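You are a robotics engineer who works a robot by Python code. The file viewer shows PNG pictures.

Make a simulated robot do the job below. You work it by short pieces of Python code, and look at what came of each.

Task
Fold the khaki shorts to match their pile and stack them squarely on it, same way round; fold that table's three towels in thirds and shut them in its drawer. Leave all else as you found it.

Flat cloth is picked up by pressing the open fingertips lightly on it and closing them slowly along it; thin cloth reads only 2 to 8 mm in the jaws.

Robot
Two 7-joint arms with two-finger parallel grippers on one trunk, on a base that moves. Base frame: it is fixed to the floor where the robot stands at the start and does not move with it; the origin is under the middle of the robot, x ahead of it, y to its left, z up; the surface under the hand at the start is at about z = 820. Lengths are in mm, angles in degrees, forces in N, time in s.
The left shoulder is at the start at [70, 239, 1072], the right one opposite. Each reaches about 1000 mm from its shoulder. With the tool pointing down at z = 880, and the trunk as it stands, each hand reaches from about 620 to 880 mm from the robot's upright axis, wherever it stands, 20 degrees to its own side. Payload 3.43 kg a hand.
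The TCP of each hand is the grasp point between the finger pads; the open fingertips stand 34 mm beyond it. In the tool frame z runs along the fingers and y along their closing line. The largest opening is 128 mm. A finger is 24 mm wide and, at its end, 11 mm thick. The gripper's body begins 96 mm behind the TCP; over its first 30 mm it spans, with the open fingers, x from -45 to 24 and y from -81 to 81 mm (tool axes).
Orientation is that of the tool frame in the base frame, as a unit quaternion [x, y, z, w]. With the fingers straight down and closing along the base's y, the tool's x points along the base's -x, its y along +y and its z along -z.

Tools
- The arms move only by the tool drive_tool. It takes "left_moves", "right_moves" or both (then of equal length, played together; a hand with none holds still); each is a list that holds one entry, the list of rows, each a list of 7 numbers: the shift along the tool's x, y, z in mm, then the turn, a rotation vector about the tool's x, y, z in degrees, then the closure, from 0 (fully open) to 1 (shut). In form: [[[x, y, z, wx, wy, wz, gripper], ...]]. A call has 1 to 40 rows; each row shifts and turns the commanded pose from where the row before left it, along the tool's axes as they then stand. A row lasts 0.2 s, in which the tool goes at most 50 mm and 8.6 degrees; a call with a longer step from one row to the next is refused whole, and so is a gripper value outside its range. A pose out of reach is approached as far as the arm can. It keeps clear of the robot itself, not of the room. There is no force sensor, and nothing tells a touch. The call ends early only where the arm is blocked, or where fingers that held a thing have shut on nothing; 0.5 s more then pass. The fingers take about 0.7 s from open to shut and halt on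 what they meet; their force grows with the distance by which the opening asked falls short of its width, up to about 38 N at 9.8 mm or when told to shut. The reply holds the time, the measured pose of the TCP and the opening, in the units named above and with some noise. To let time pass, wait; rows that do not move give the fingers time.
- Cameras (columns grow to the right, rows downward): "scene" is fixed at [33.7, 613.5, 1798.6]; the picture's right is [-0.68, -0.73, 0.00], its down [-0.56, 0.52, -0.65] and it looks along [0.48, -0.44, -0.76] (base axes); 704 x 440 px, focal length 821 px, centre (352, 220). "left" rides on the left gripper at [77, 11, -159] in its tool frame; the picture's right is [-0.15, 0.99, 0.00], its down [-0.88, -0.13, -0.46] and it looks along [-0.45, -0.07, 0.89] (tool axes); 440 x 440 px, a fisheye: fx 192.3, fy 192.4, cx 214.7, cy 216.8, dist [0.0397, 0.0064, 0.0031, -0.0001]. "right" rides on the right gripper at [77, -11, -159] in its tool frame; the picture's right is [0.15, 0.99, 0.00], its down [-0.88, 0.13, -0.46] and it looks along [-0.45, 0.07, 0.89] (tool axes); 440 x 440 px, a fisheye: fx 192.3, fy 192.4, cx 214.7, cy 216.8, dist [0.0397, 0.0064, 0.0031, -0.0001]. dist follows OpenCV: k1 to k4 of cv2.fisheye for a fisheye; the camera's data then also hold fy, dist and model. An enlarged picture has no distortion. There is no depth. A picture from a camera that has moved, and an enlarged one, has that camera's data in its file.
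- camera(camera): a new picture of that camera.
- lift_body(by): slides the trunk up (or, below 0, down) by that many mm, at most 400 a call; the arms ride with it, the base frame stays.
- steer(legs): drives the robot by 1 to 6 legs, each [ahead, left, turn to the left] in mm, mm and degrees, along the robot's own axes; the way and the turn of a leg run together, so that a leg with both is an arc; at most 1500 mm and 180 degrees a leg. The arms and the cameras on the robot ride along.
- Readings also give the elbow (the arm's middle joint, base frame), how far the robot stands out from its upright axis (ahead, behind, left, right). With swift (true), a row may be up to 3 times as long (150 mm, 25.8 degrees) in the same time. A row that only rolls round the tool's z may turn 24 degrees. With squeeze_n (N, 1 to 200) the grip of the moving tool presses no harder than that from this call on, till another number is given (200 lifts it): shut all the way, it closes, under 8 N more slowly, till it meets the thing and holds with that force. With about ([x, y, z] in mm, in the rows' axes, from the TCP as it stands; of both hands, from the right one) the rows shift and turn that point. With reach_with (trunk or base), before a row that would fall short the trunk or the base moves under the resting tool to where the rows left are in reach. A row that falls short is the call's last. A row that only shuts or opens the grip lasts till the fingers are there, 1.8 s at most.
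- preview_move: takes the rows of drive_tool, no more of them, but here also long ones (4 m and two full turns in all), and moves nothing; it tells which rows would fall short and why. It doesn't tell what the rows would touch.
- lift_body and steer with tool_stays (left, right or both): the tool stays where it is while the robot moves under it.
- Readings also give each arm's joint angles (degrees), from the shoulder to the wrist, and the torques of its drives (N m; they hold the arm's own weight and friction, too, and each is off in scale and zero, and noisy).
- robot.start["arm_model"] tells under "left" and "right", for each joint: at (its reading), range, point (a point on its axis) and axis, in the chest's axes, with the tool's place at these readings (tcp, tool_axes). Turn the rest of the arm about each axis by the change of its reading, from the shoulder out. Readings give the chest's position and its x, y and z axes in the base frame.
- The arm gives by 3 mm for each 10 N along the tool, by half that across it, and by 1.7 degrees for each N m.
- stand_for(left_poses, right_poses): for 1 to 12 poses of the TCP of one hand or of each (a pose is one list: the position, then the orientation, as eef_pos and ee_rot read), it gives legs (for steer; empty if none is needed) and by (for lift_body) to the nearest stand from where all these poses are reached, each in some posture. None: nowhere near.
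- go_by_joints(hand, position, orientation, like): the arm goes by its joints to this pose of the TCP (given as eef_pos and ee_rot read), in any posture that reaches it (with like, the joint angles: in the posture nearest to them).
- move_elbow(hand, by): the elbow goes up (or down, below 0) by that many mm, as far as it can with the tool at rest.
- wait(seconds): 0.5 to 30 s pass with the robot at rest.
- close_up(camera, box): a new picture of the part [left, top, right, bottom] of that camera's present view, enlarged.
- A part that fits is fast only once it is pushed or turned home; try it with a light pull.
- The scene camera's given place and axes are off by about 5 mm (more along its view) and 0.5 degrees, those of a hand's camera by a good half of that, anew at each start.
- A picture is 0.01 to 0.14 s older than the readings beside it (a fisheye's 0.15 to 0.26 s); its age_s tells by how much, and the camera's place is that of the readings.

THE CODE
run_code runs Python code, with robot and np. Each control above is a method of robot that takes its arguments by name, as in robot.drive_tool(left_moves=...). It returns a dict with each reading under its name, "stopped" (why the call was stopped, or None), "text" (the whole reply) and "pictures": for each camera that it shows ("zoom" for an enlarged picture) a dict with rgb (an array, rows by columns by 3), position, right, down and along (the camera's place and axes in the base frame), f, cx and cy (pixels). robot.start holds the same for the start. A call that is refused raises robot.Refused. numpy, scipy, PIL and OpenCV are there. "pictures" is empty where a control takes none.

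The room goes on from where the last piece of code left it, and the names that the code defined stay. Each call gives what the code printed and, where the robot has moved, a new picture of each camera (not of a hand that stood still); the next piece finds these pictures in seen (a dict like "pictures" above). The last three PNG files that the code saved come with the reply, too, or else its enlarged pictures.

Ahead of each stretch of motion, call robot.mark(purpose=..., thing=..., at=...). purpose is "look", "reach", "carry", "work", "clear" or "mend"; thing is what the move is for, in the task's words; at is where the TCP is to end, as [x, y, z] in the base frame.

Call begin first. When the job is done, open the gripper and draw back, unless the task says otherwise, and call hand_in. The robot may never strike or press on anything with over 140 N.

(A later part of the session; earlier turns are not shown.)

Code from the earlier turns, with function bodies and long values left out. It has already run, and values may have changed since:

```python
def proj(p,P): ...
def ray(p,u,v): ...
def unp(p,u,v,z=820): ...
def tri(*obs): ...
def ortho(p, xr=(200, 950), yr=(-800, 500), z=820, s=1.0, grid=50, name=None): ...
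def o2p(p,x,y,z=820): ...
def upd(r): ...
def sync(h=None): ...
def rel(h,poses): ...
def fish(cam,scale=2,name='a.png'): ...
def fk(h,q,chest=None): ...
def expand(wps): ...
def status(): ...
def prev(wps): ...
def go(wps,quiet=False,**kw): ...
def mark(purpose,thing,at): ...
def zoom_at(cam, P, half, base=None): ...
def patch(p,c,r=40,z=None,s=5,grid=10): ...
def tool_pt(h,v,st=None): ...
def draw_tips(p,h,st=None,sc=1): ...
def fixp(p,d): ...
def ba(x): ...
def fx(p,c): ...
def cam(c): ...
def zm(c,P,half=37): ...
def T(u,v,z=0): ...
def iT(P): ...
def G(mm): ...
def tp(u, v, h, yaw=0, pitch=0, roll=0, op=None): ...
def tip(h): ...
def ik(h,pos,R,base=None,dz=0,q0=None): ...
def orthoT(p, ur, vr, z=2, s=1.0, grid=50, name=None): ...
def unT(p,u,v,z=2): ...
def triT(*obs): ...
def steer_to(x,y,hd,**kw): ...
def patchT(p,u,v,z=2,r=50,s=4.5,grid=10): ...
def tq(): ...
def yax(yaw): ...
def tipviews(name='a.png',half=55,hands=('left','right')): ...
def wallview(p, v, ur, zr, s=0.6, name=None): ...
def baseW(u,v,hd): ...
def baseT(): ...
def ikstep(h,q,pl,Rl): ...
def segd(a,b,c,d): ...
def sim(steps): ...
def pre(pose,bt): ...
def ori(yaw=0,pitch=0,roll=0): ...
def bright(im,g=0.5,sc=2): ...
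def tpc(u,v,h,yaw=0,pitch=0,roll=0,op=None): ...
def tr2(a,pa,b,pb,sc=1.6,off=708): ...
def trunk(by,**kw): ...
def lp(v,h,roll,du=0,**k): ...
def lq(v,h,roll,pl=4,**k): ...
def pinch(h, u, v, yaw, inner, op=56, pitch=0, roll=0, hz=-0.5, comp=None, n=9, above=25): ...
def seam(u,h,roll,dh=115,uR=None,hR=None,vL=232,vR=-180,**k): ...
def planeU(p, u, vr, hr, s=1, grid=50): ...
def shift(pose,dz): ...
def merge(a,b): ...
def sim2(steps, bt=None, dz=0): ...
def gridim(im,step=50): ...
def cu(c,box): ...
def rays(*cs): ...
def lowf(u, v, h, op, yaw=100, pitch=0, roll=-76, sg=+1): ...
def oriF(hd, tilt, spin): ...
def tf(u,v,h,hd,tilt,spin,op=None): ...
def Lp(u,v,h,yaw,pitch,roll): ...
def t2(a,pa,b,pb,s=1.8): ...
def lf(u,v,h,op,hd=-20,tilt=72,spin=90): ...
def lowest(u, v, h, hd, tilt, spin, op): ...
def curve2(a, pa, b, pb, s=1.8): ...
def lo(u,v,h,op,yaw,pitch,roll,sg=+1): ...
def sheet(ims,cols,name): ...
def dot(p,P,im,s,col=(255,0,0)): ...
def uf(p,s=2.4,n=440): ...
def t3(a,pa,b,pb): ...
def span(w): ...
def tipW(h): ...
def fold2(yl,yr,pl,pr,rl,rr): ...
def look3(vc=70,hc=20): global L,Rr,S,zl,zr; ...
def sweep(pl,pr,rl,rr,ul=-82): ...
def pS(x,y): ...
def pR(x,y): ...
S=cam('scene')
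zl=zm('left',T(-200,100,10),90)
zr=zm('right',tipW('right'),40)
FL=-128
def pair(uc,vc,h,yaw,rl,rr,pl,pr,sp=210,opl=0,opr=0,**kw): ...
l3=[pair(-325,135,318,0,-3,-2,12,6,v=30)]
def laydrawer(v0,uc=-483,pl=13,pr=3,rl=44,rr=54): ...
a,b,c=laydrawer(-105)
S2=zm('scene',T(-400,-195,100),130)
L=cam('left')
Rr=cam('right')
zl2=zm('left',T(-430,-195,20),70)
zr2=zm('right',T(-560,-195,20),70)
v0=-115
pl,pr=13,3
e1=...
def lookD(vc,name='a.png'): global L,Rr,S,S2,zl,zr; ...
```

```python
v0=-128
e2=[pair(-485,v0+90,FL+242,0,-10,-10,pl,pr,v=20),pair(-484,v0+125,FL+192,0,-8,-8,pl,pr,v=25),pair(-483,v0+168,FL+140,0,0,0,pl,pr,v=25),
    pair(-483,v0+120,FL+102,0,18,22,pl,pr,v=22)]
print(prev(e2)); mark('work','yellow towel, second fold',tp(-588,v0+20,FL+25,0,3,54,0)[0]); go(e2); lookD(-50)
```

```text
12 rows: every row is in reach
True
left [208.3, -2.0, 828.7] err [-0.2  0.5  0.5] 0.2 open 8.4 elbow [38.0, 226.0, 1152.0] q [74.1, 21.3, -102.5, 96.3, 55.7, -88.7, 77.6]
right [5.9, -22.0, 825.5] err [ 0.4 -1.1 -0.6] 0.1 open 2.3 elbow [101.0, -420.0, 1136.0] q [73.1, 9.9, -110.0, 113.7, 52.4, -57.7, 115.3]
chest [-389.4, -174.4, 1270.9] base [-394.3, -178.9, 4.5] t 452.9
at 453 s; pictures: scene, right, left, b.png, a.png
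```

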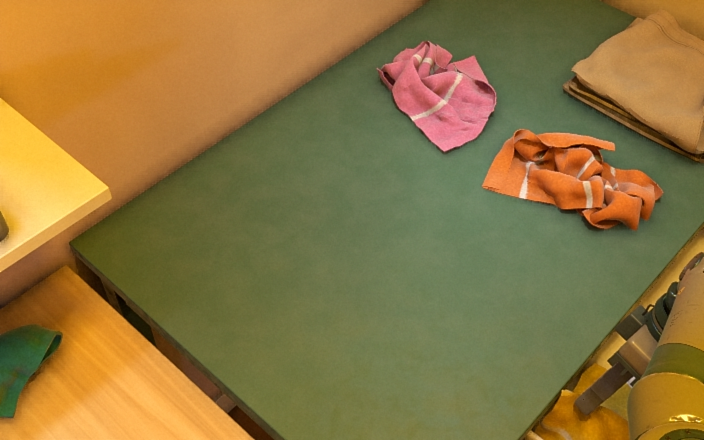

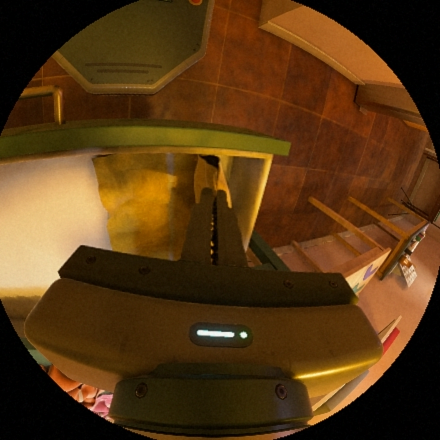

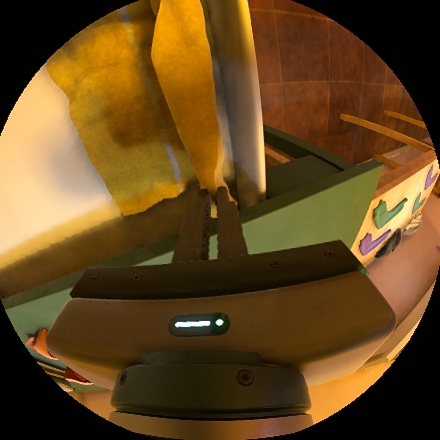

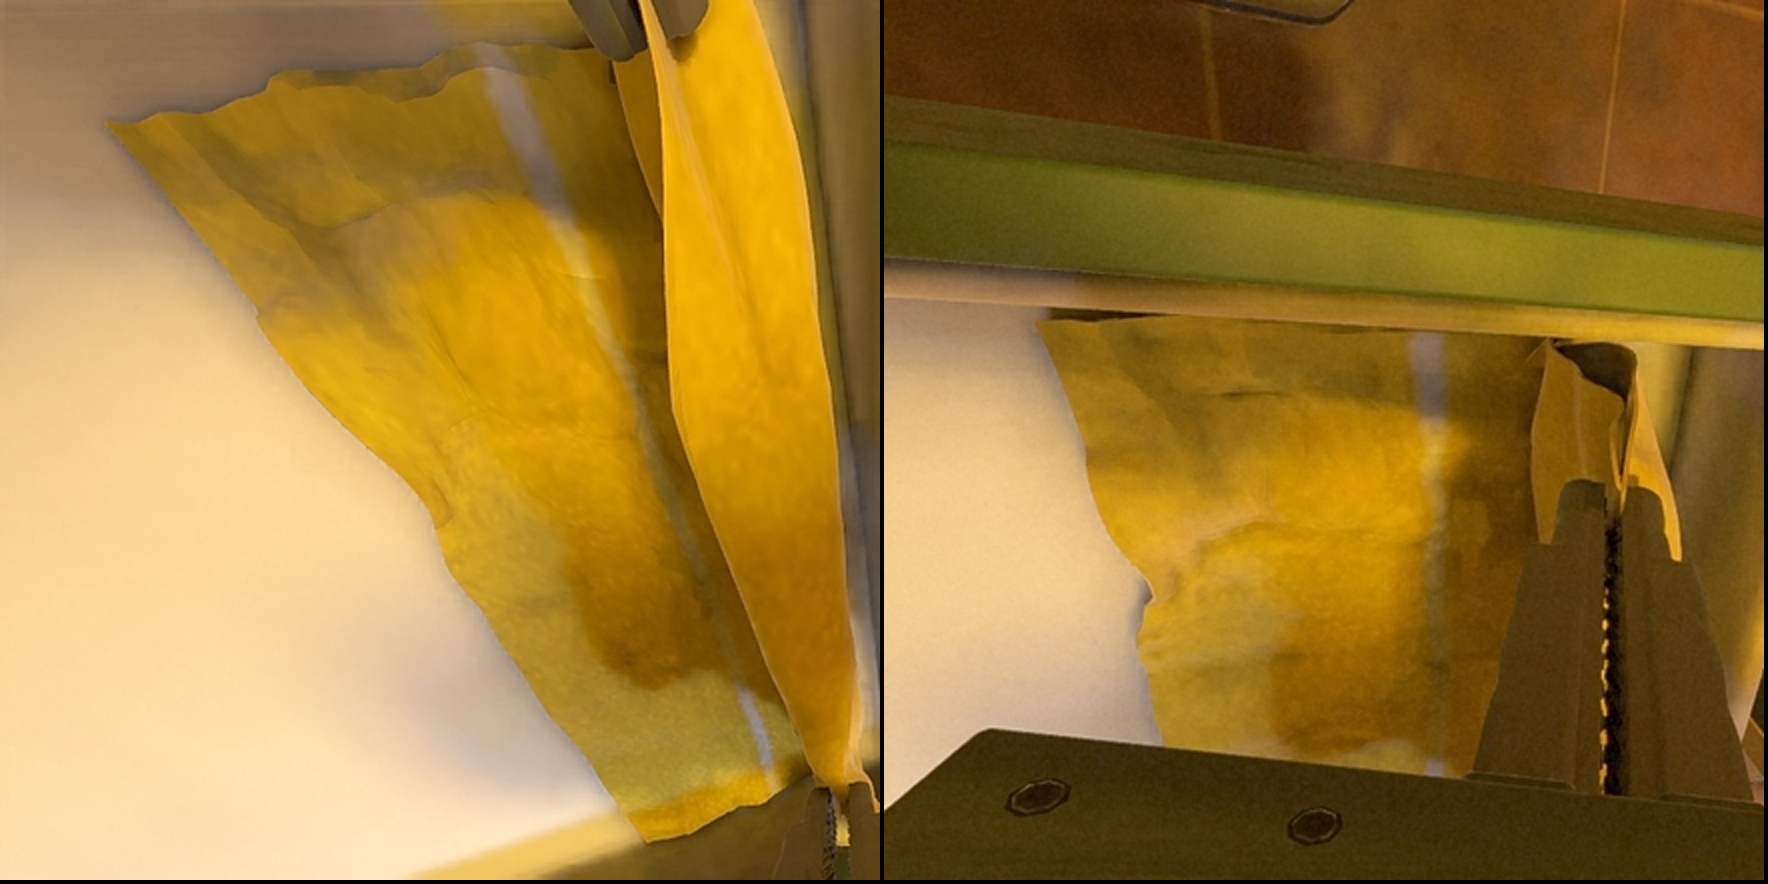

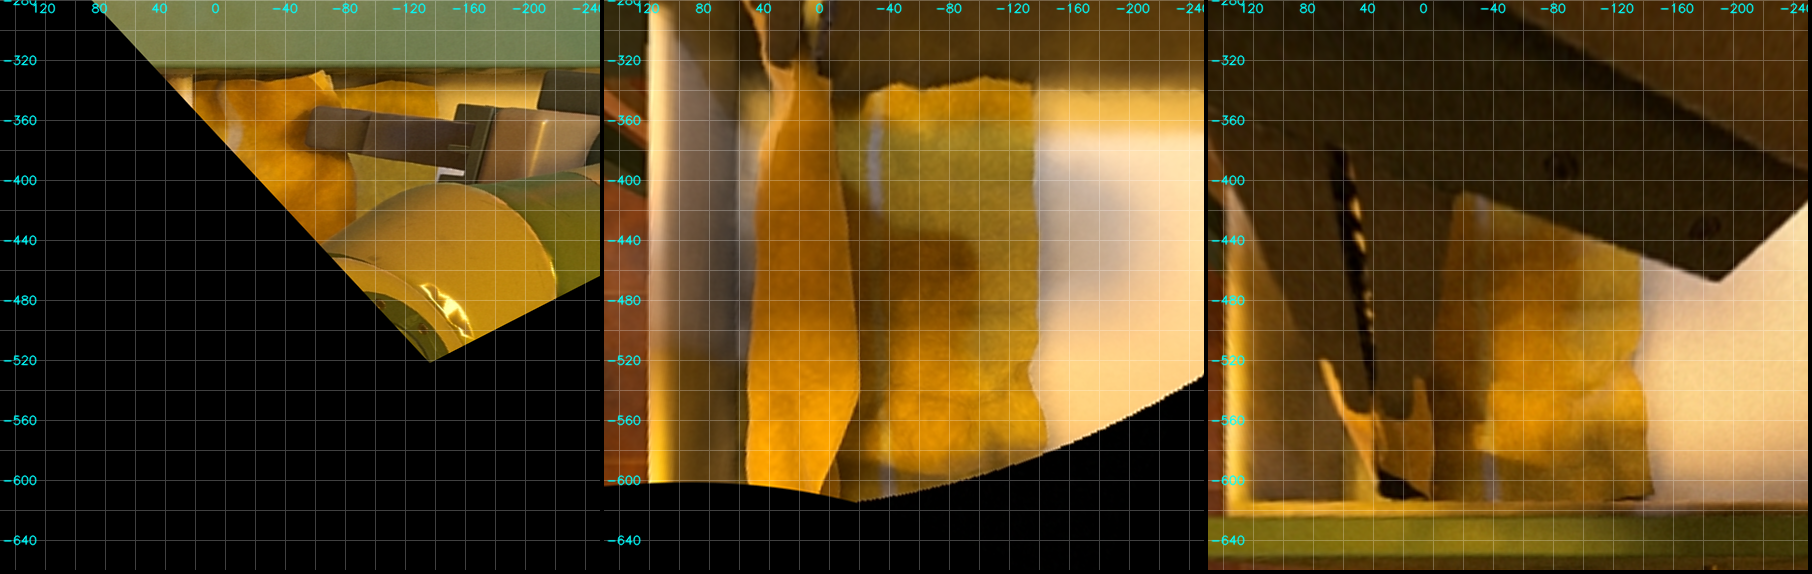

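```python
v0=-140
e3=[pair(-480,v0+80,FL+72,0,34,42,pl,pr,v=20)]
print(prev(e3+[pair(-479,v0+22,FL+28,0,46,54,pl,pr,v=18)])); go(e3); lookD(-50)
```

```text
9 rows: every row is in reach
True
left [216.1, -62.8, 794.5] err [ 0.3 -0.4  0.3] 0.3 open 8.1 elbow [58.0, 97.0, 1122.0] q [71.0, 3.7, -108.1, 77.6, 54.6, -98.7, 76.7]
right [14.3, -84.1, 789.3] err [ 1.  -1.6 -0.6] 0.3 open 2.3 elbow [49.0, -557.0, 1082.0] q [62.7, 28.3, -110.0, 115.5, 37.5, -33.2, 108.2]
chest [-389.5, -175.6, 1271.3] base [-394.3, -178.9, 4.5] t 454.4
at 455 s; pictures: scene, right, left, b.png, a.png
```

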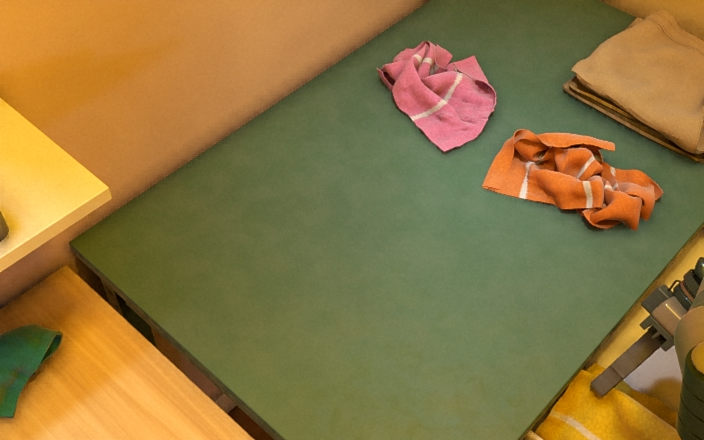

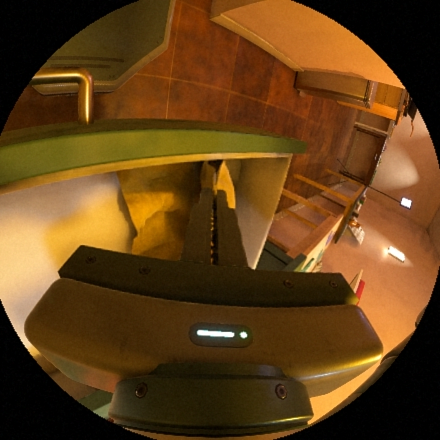

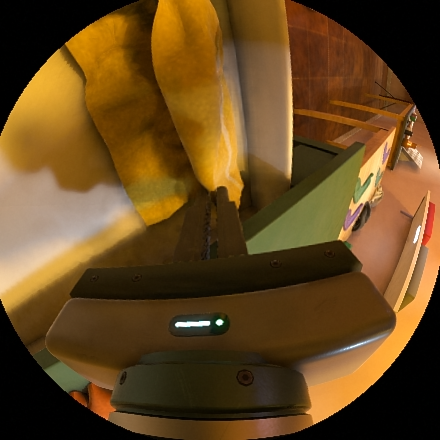

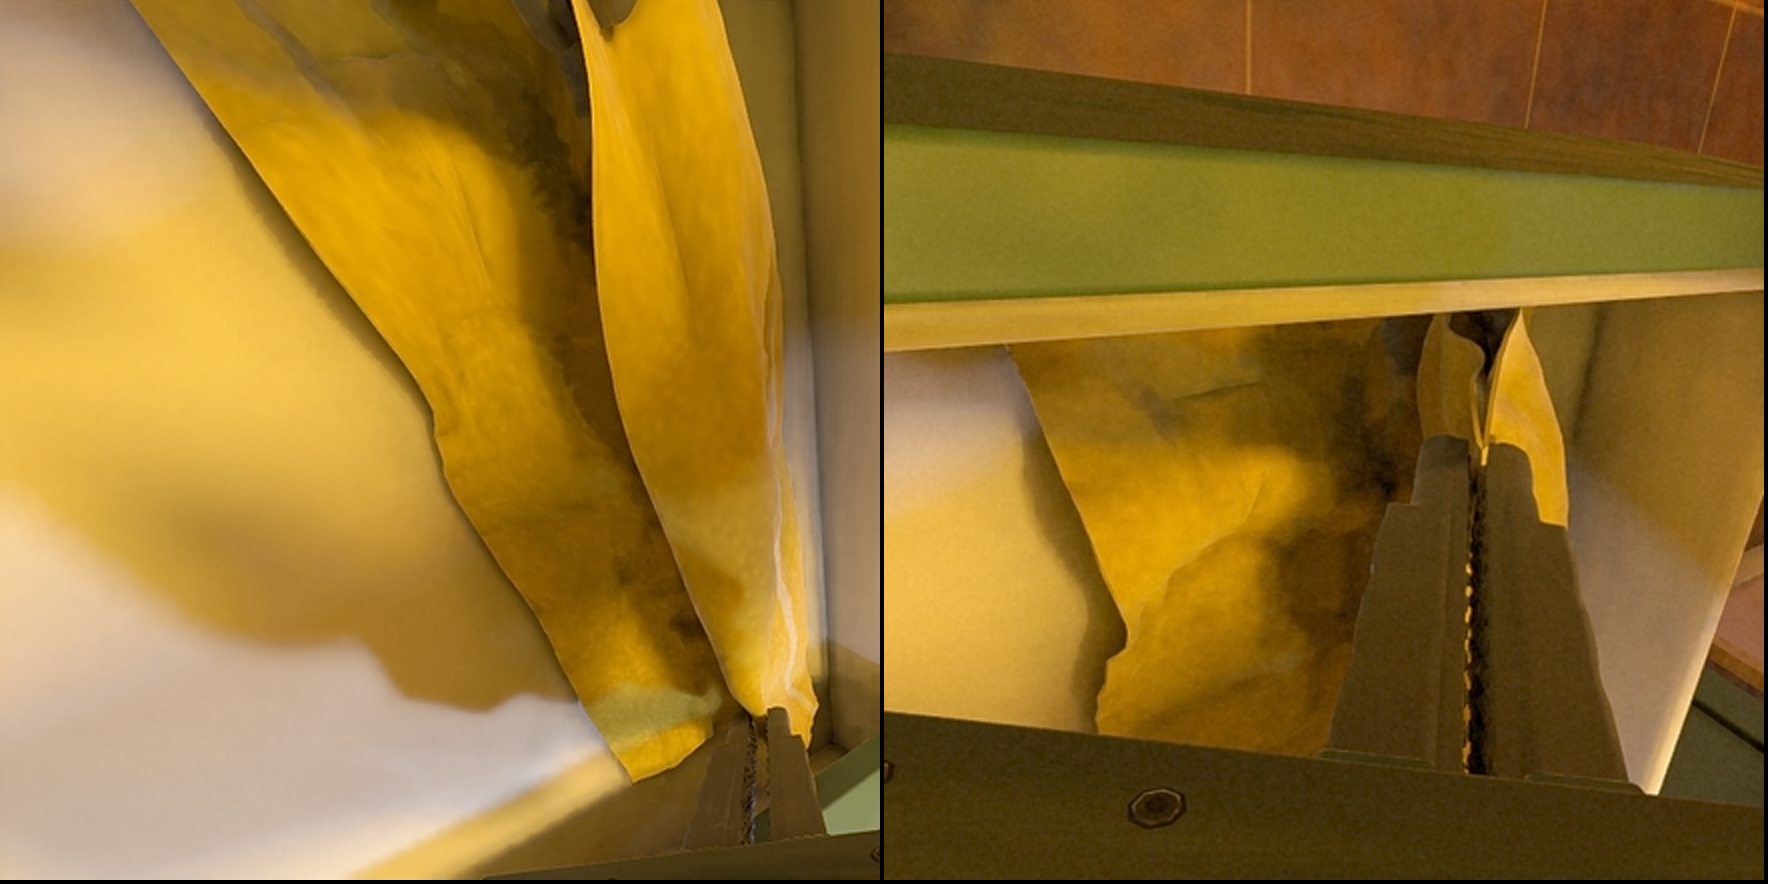

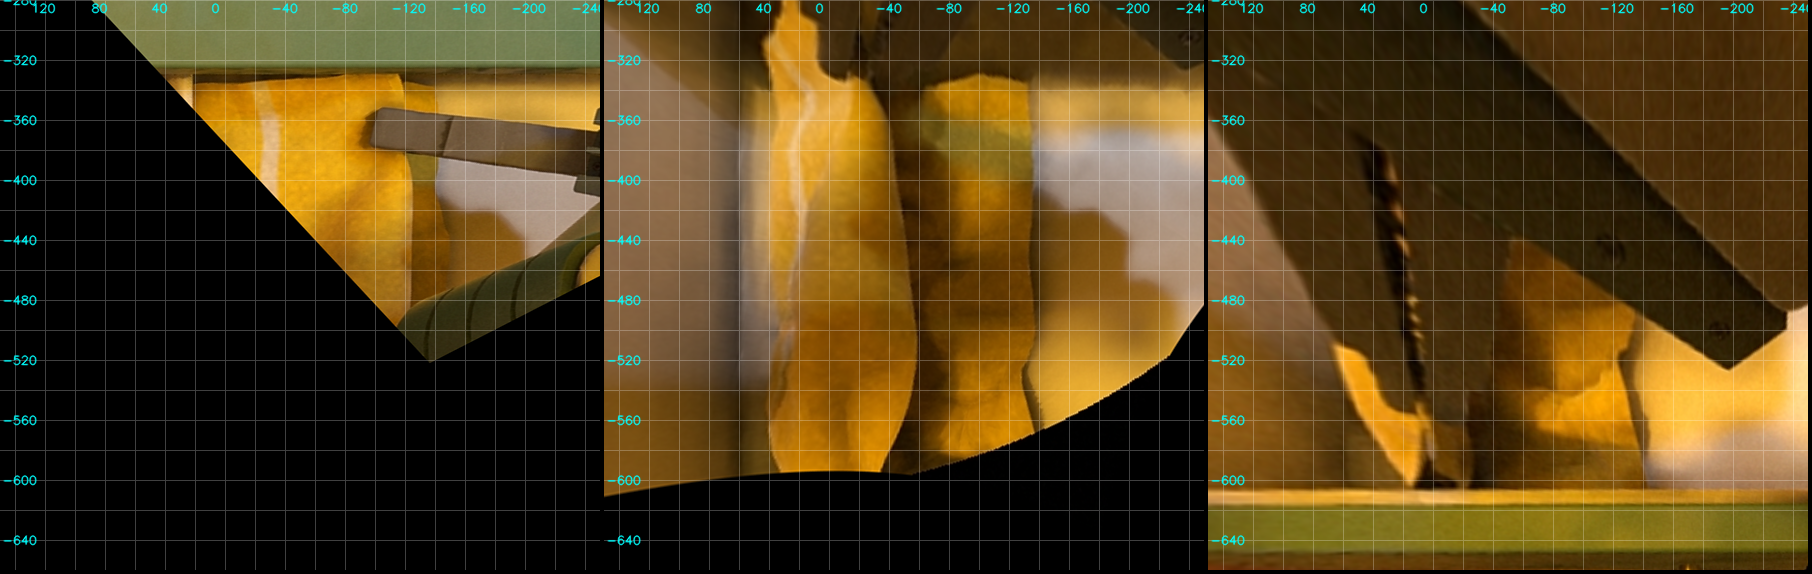

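```python
e4=[pair(-478,v0+22,FL+24,0,46,49,pl,pr,v=16)]
go(e4); lookD(-70)
```

```text
left [222.9, -125.4, 741.3] err [ 0.4 -0.  -0.4] 0.1 open 8.1 elbow [22.0, -43.0, 1076.0] q [63.1, -15.1, -115.0, 46.4, 52.6, -98.5, 67.7]
right [20.6, -144.7, 738.4] err [ 0.6 -1.6 -0.5] 0.4 open 2.3 elbow [12.0, -612.0, 1068.0] q [58.2, 36.1, -113.6, 109.0, 36.1, -14.7, 100.1]
chest [-389.7, -175.8, 1270.9] base [-394.3, -178.8, 4.5] t 456.4
at 456 s; pictures: scene, right, left, b.png, a.png
```

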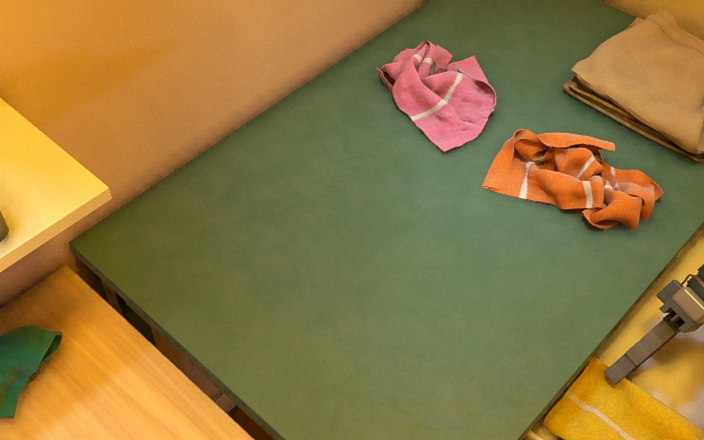

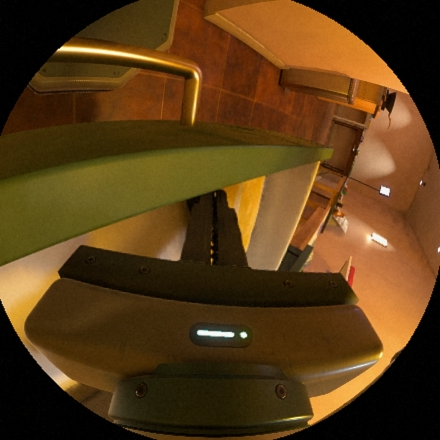

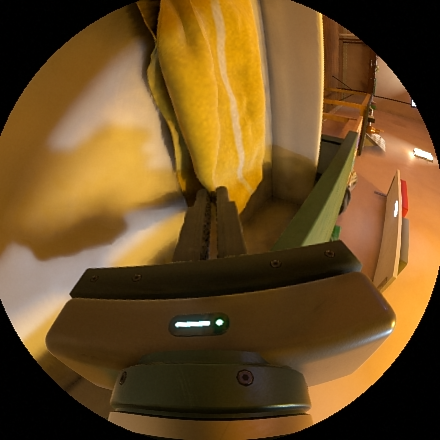

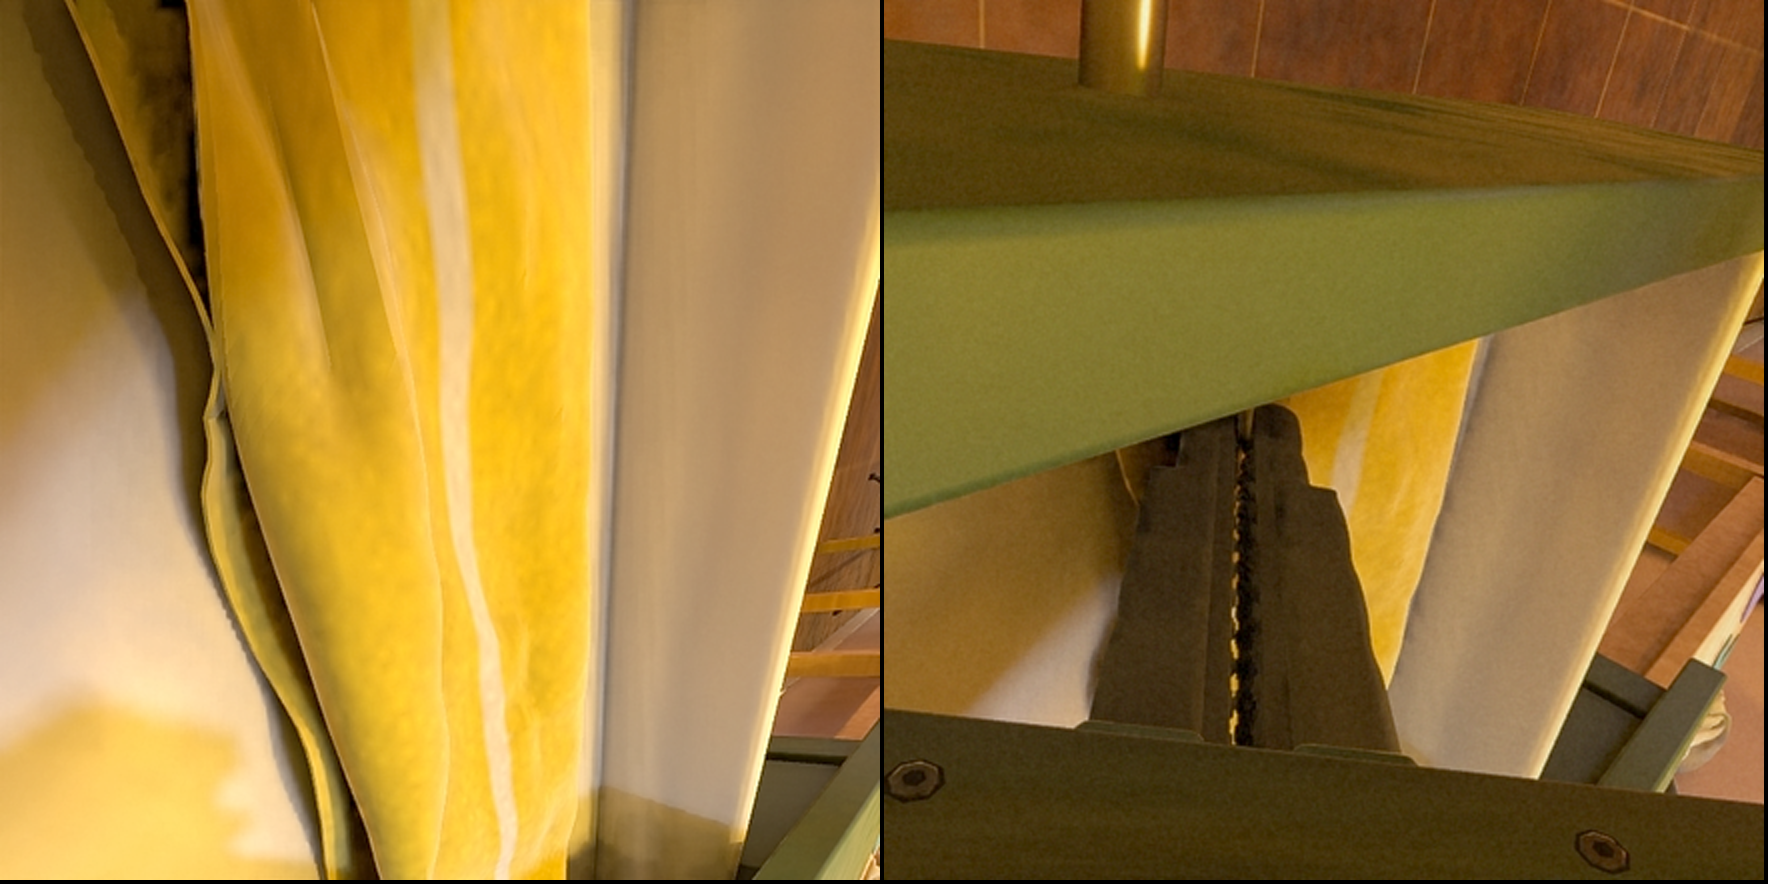

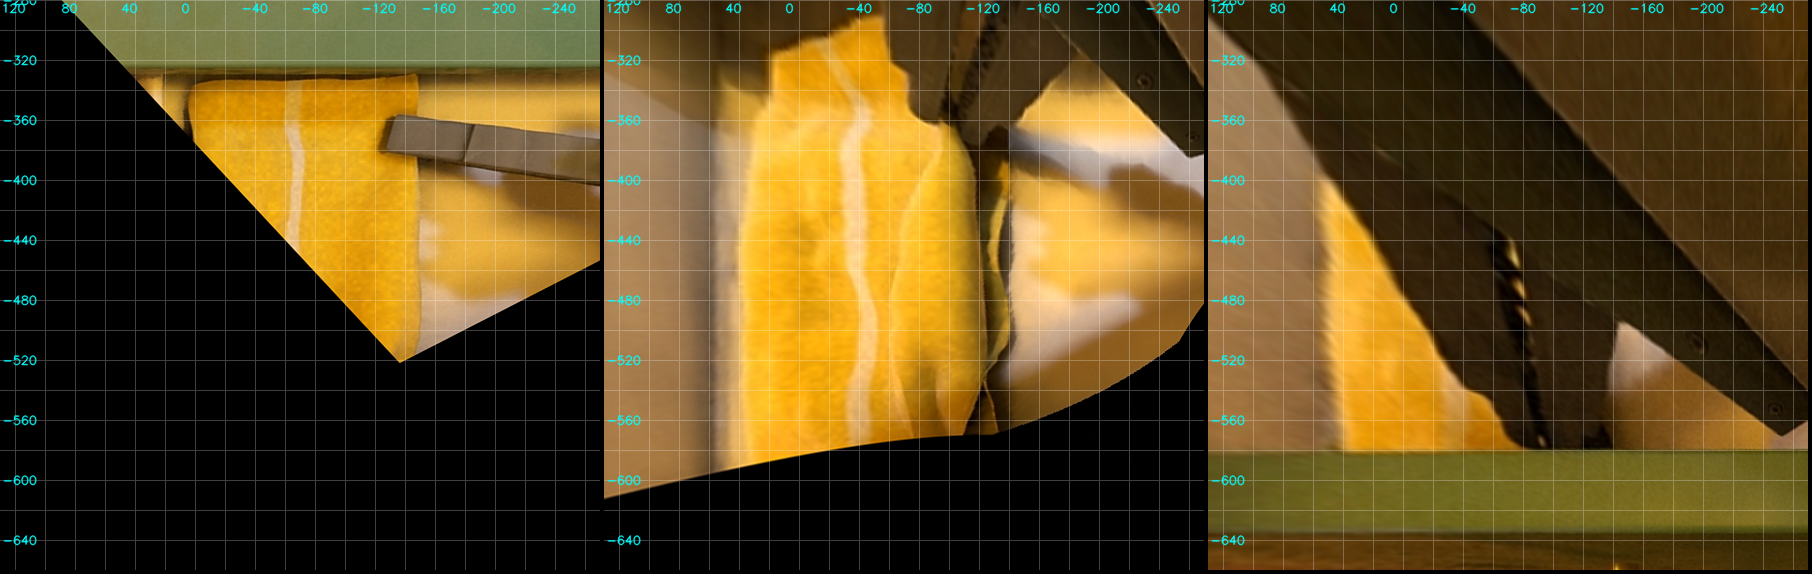

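```python
r1=[pair(-478,v0+23,FL+26,0,46,49,pl,pr,opl=18,opr=16,n=2),{'left':(None,None,None),'n':1},
    pair(-478,v0-18,FL+36,0,42,46,pl,pr,opl=20,opr=18,v=15),pair(-478,v0-25,FL+150,0,20,22,pl,pr+2,opl=36,opr=36,v=35)]
print(prev(r1)); mark('clear','yellow towel',r1[-1]['right'][0]); go(r1); lookD(-70)
```

```text
10 rows: every row is in reach
True
left [226.7, -158.6, 875.1] err [ 1.1  1.2 -0.7] 0.2 open 36.0 elbow [71.0, 77.0, 1160.0] q [75.5, 1.0, -97.8, 81.1, 60.2, -97.3, 78.2]
right [22.3, -177.2, 873.5] err [ 0.9 -0.1 -1. ] 0.2 open 36.5 elbow [85.0, -573.0, 1210.0] q [82.9, 30.9, -116.4, 131.1, 51.2, -53.1, 112.9]
chest [-389.2, -175.4, 1270.7] base [-394.3, -178.9, 4.4] t 459.7
at 460 s; pictures: scene, right, left, b.png, a.png
```

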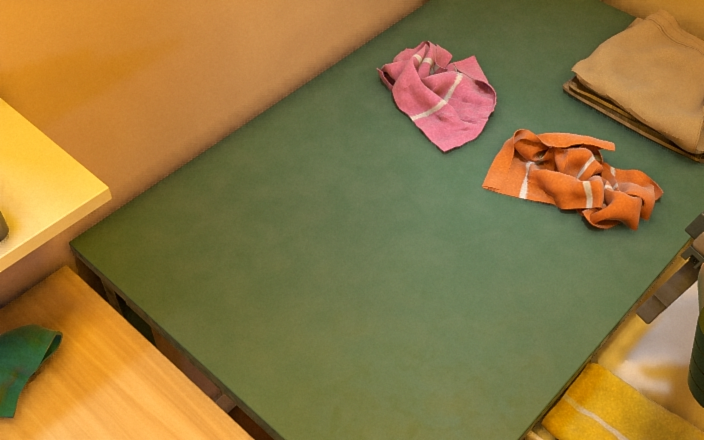

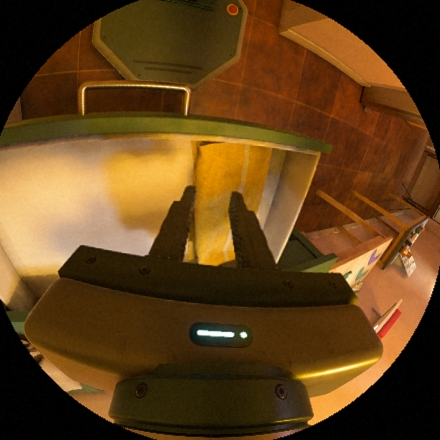

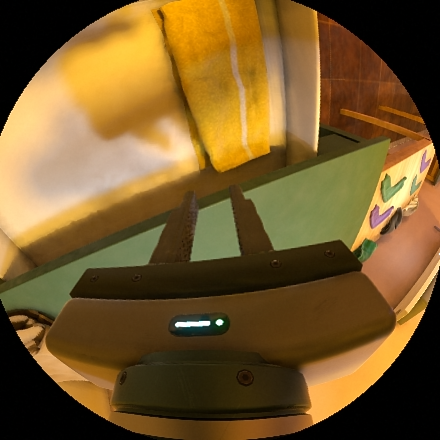

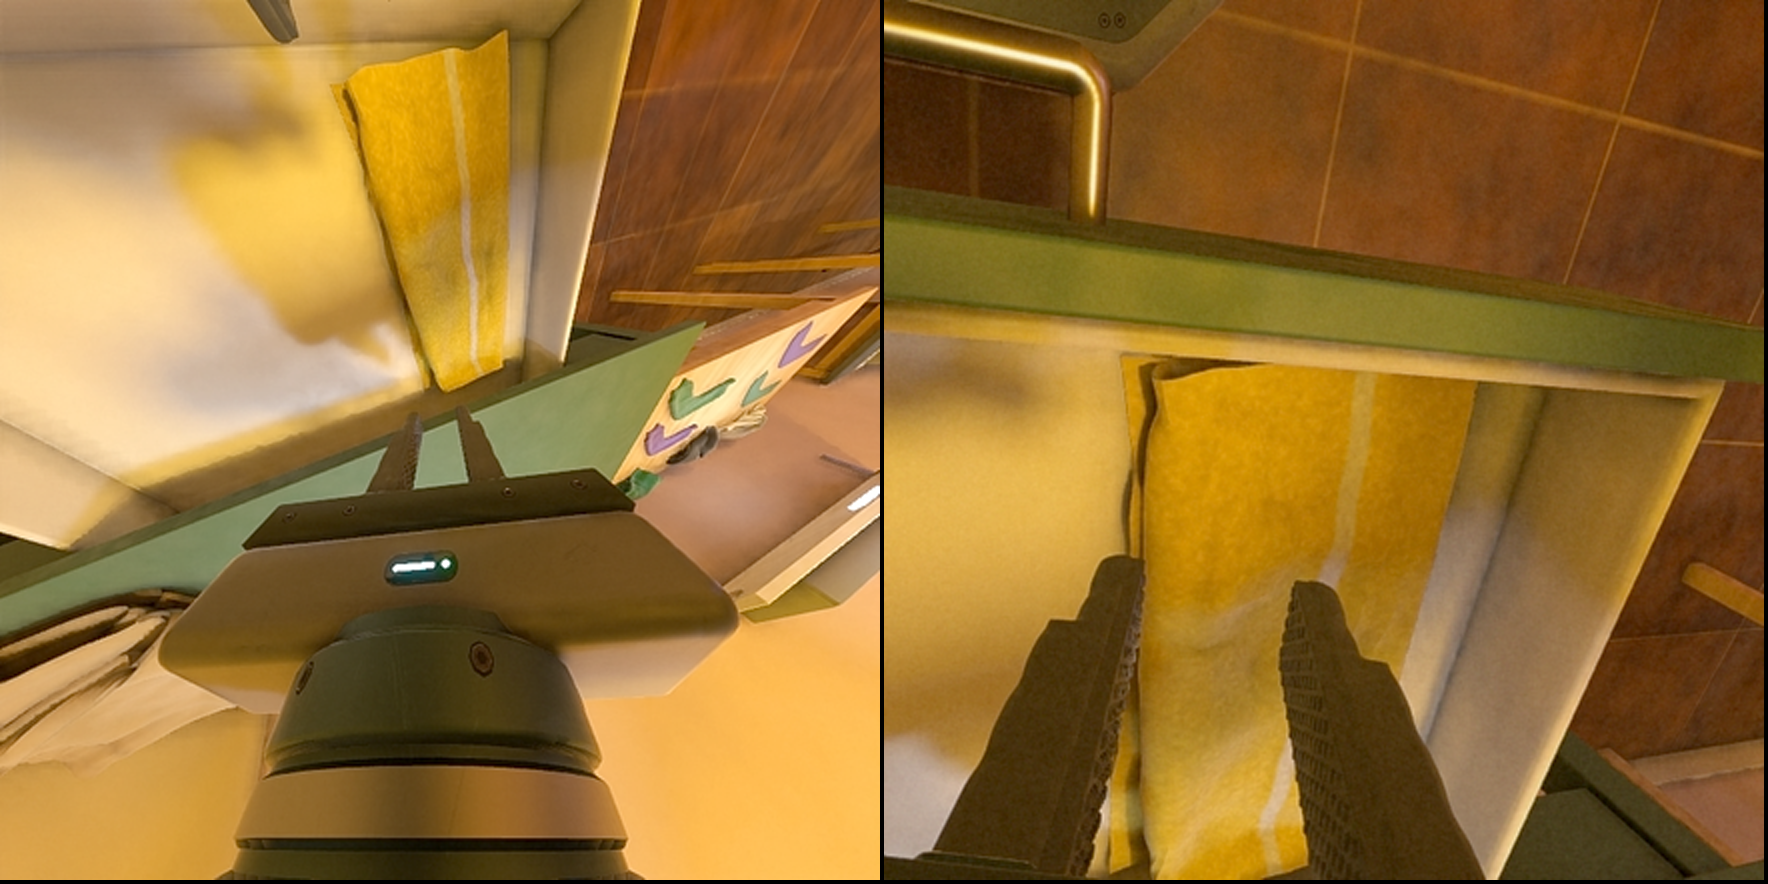

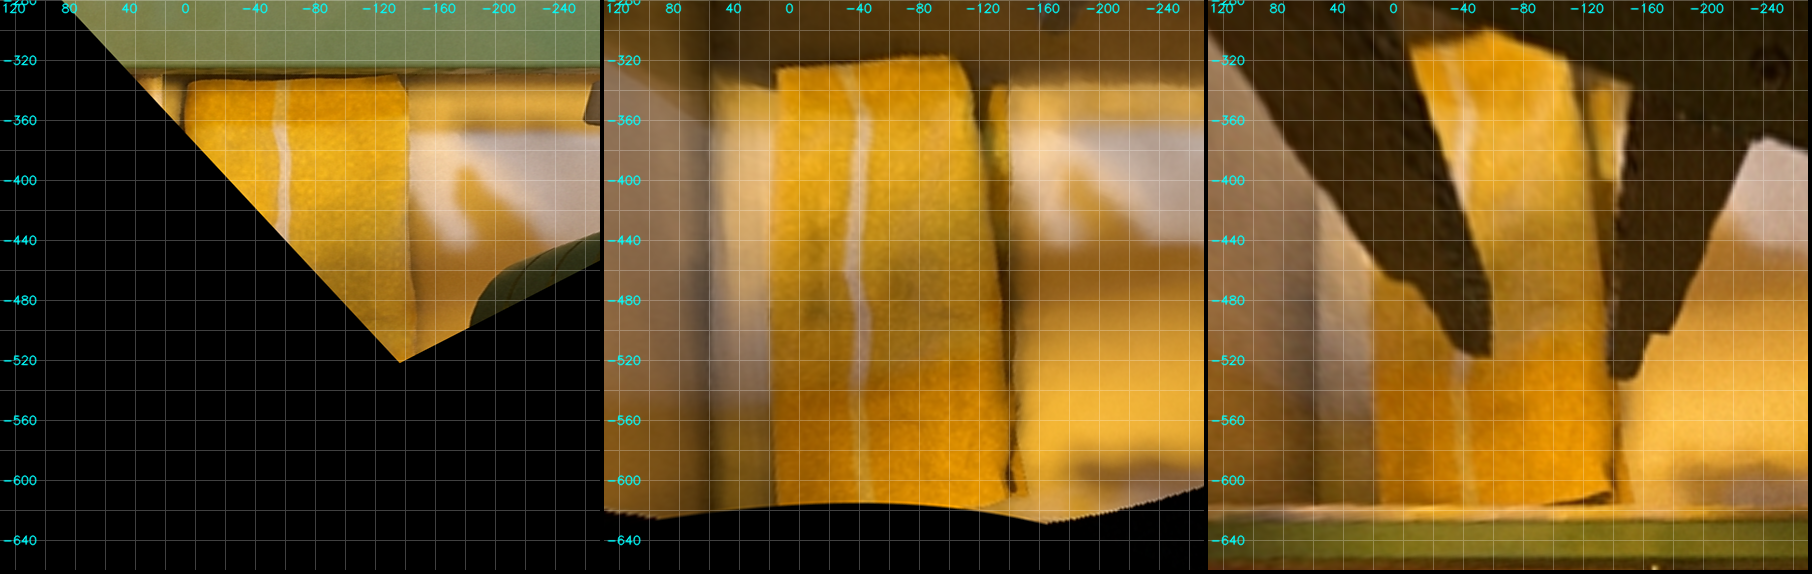

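```python
SO=zm('scene',T(-140,-330,20),62); SP=zm('scene',T(150,-340,20),62)
sheet([bright(SO['rgb'],0.9,2.4)],1,'a.png'); sheet([bright(SP['rgb'],0.9,2.4)],1,'b.png')
sheet([orthoT(SO,(-330,40),(-500,-160),z=3,s=2.2,grid=20),orthoT(SP,(-20,350),(-520,-180),z=3,s=2.2,grid=20)],2,'c.png')
```

```text
at 460 s; pictures: a.png, b.png, c.png
```

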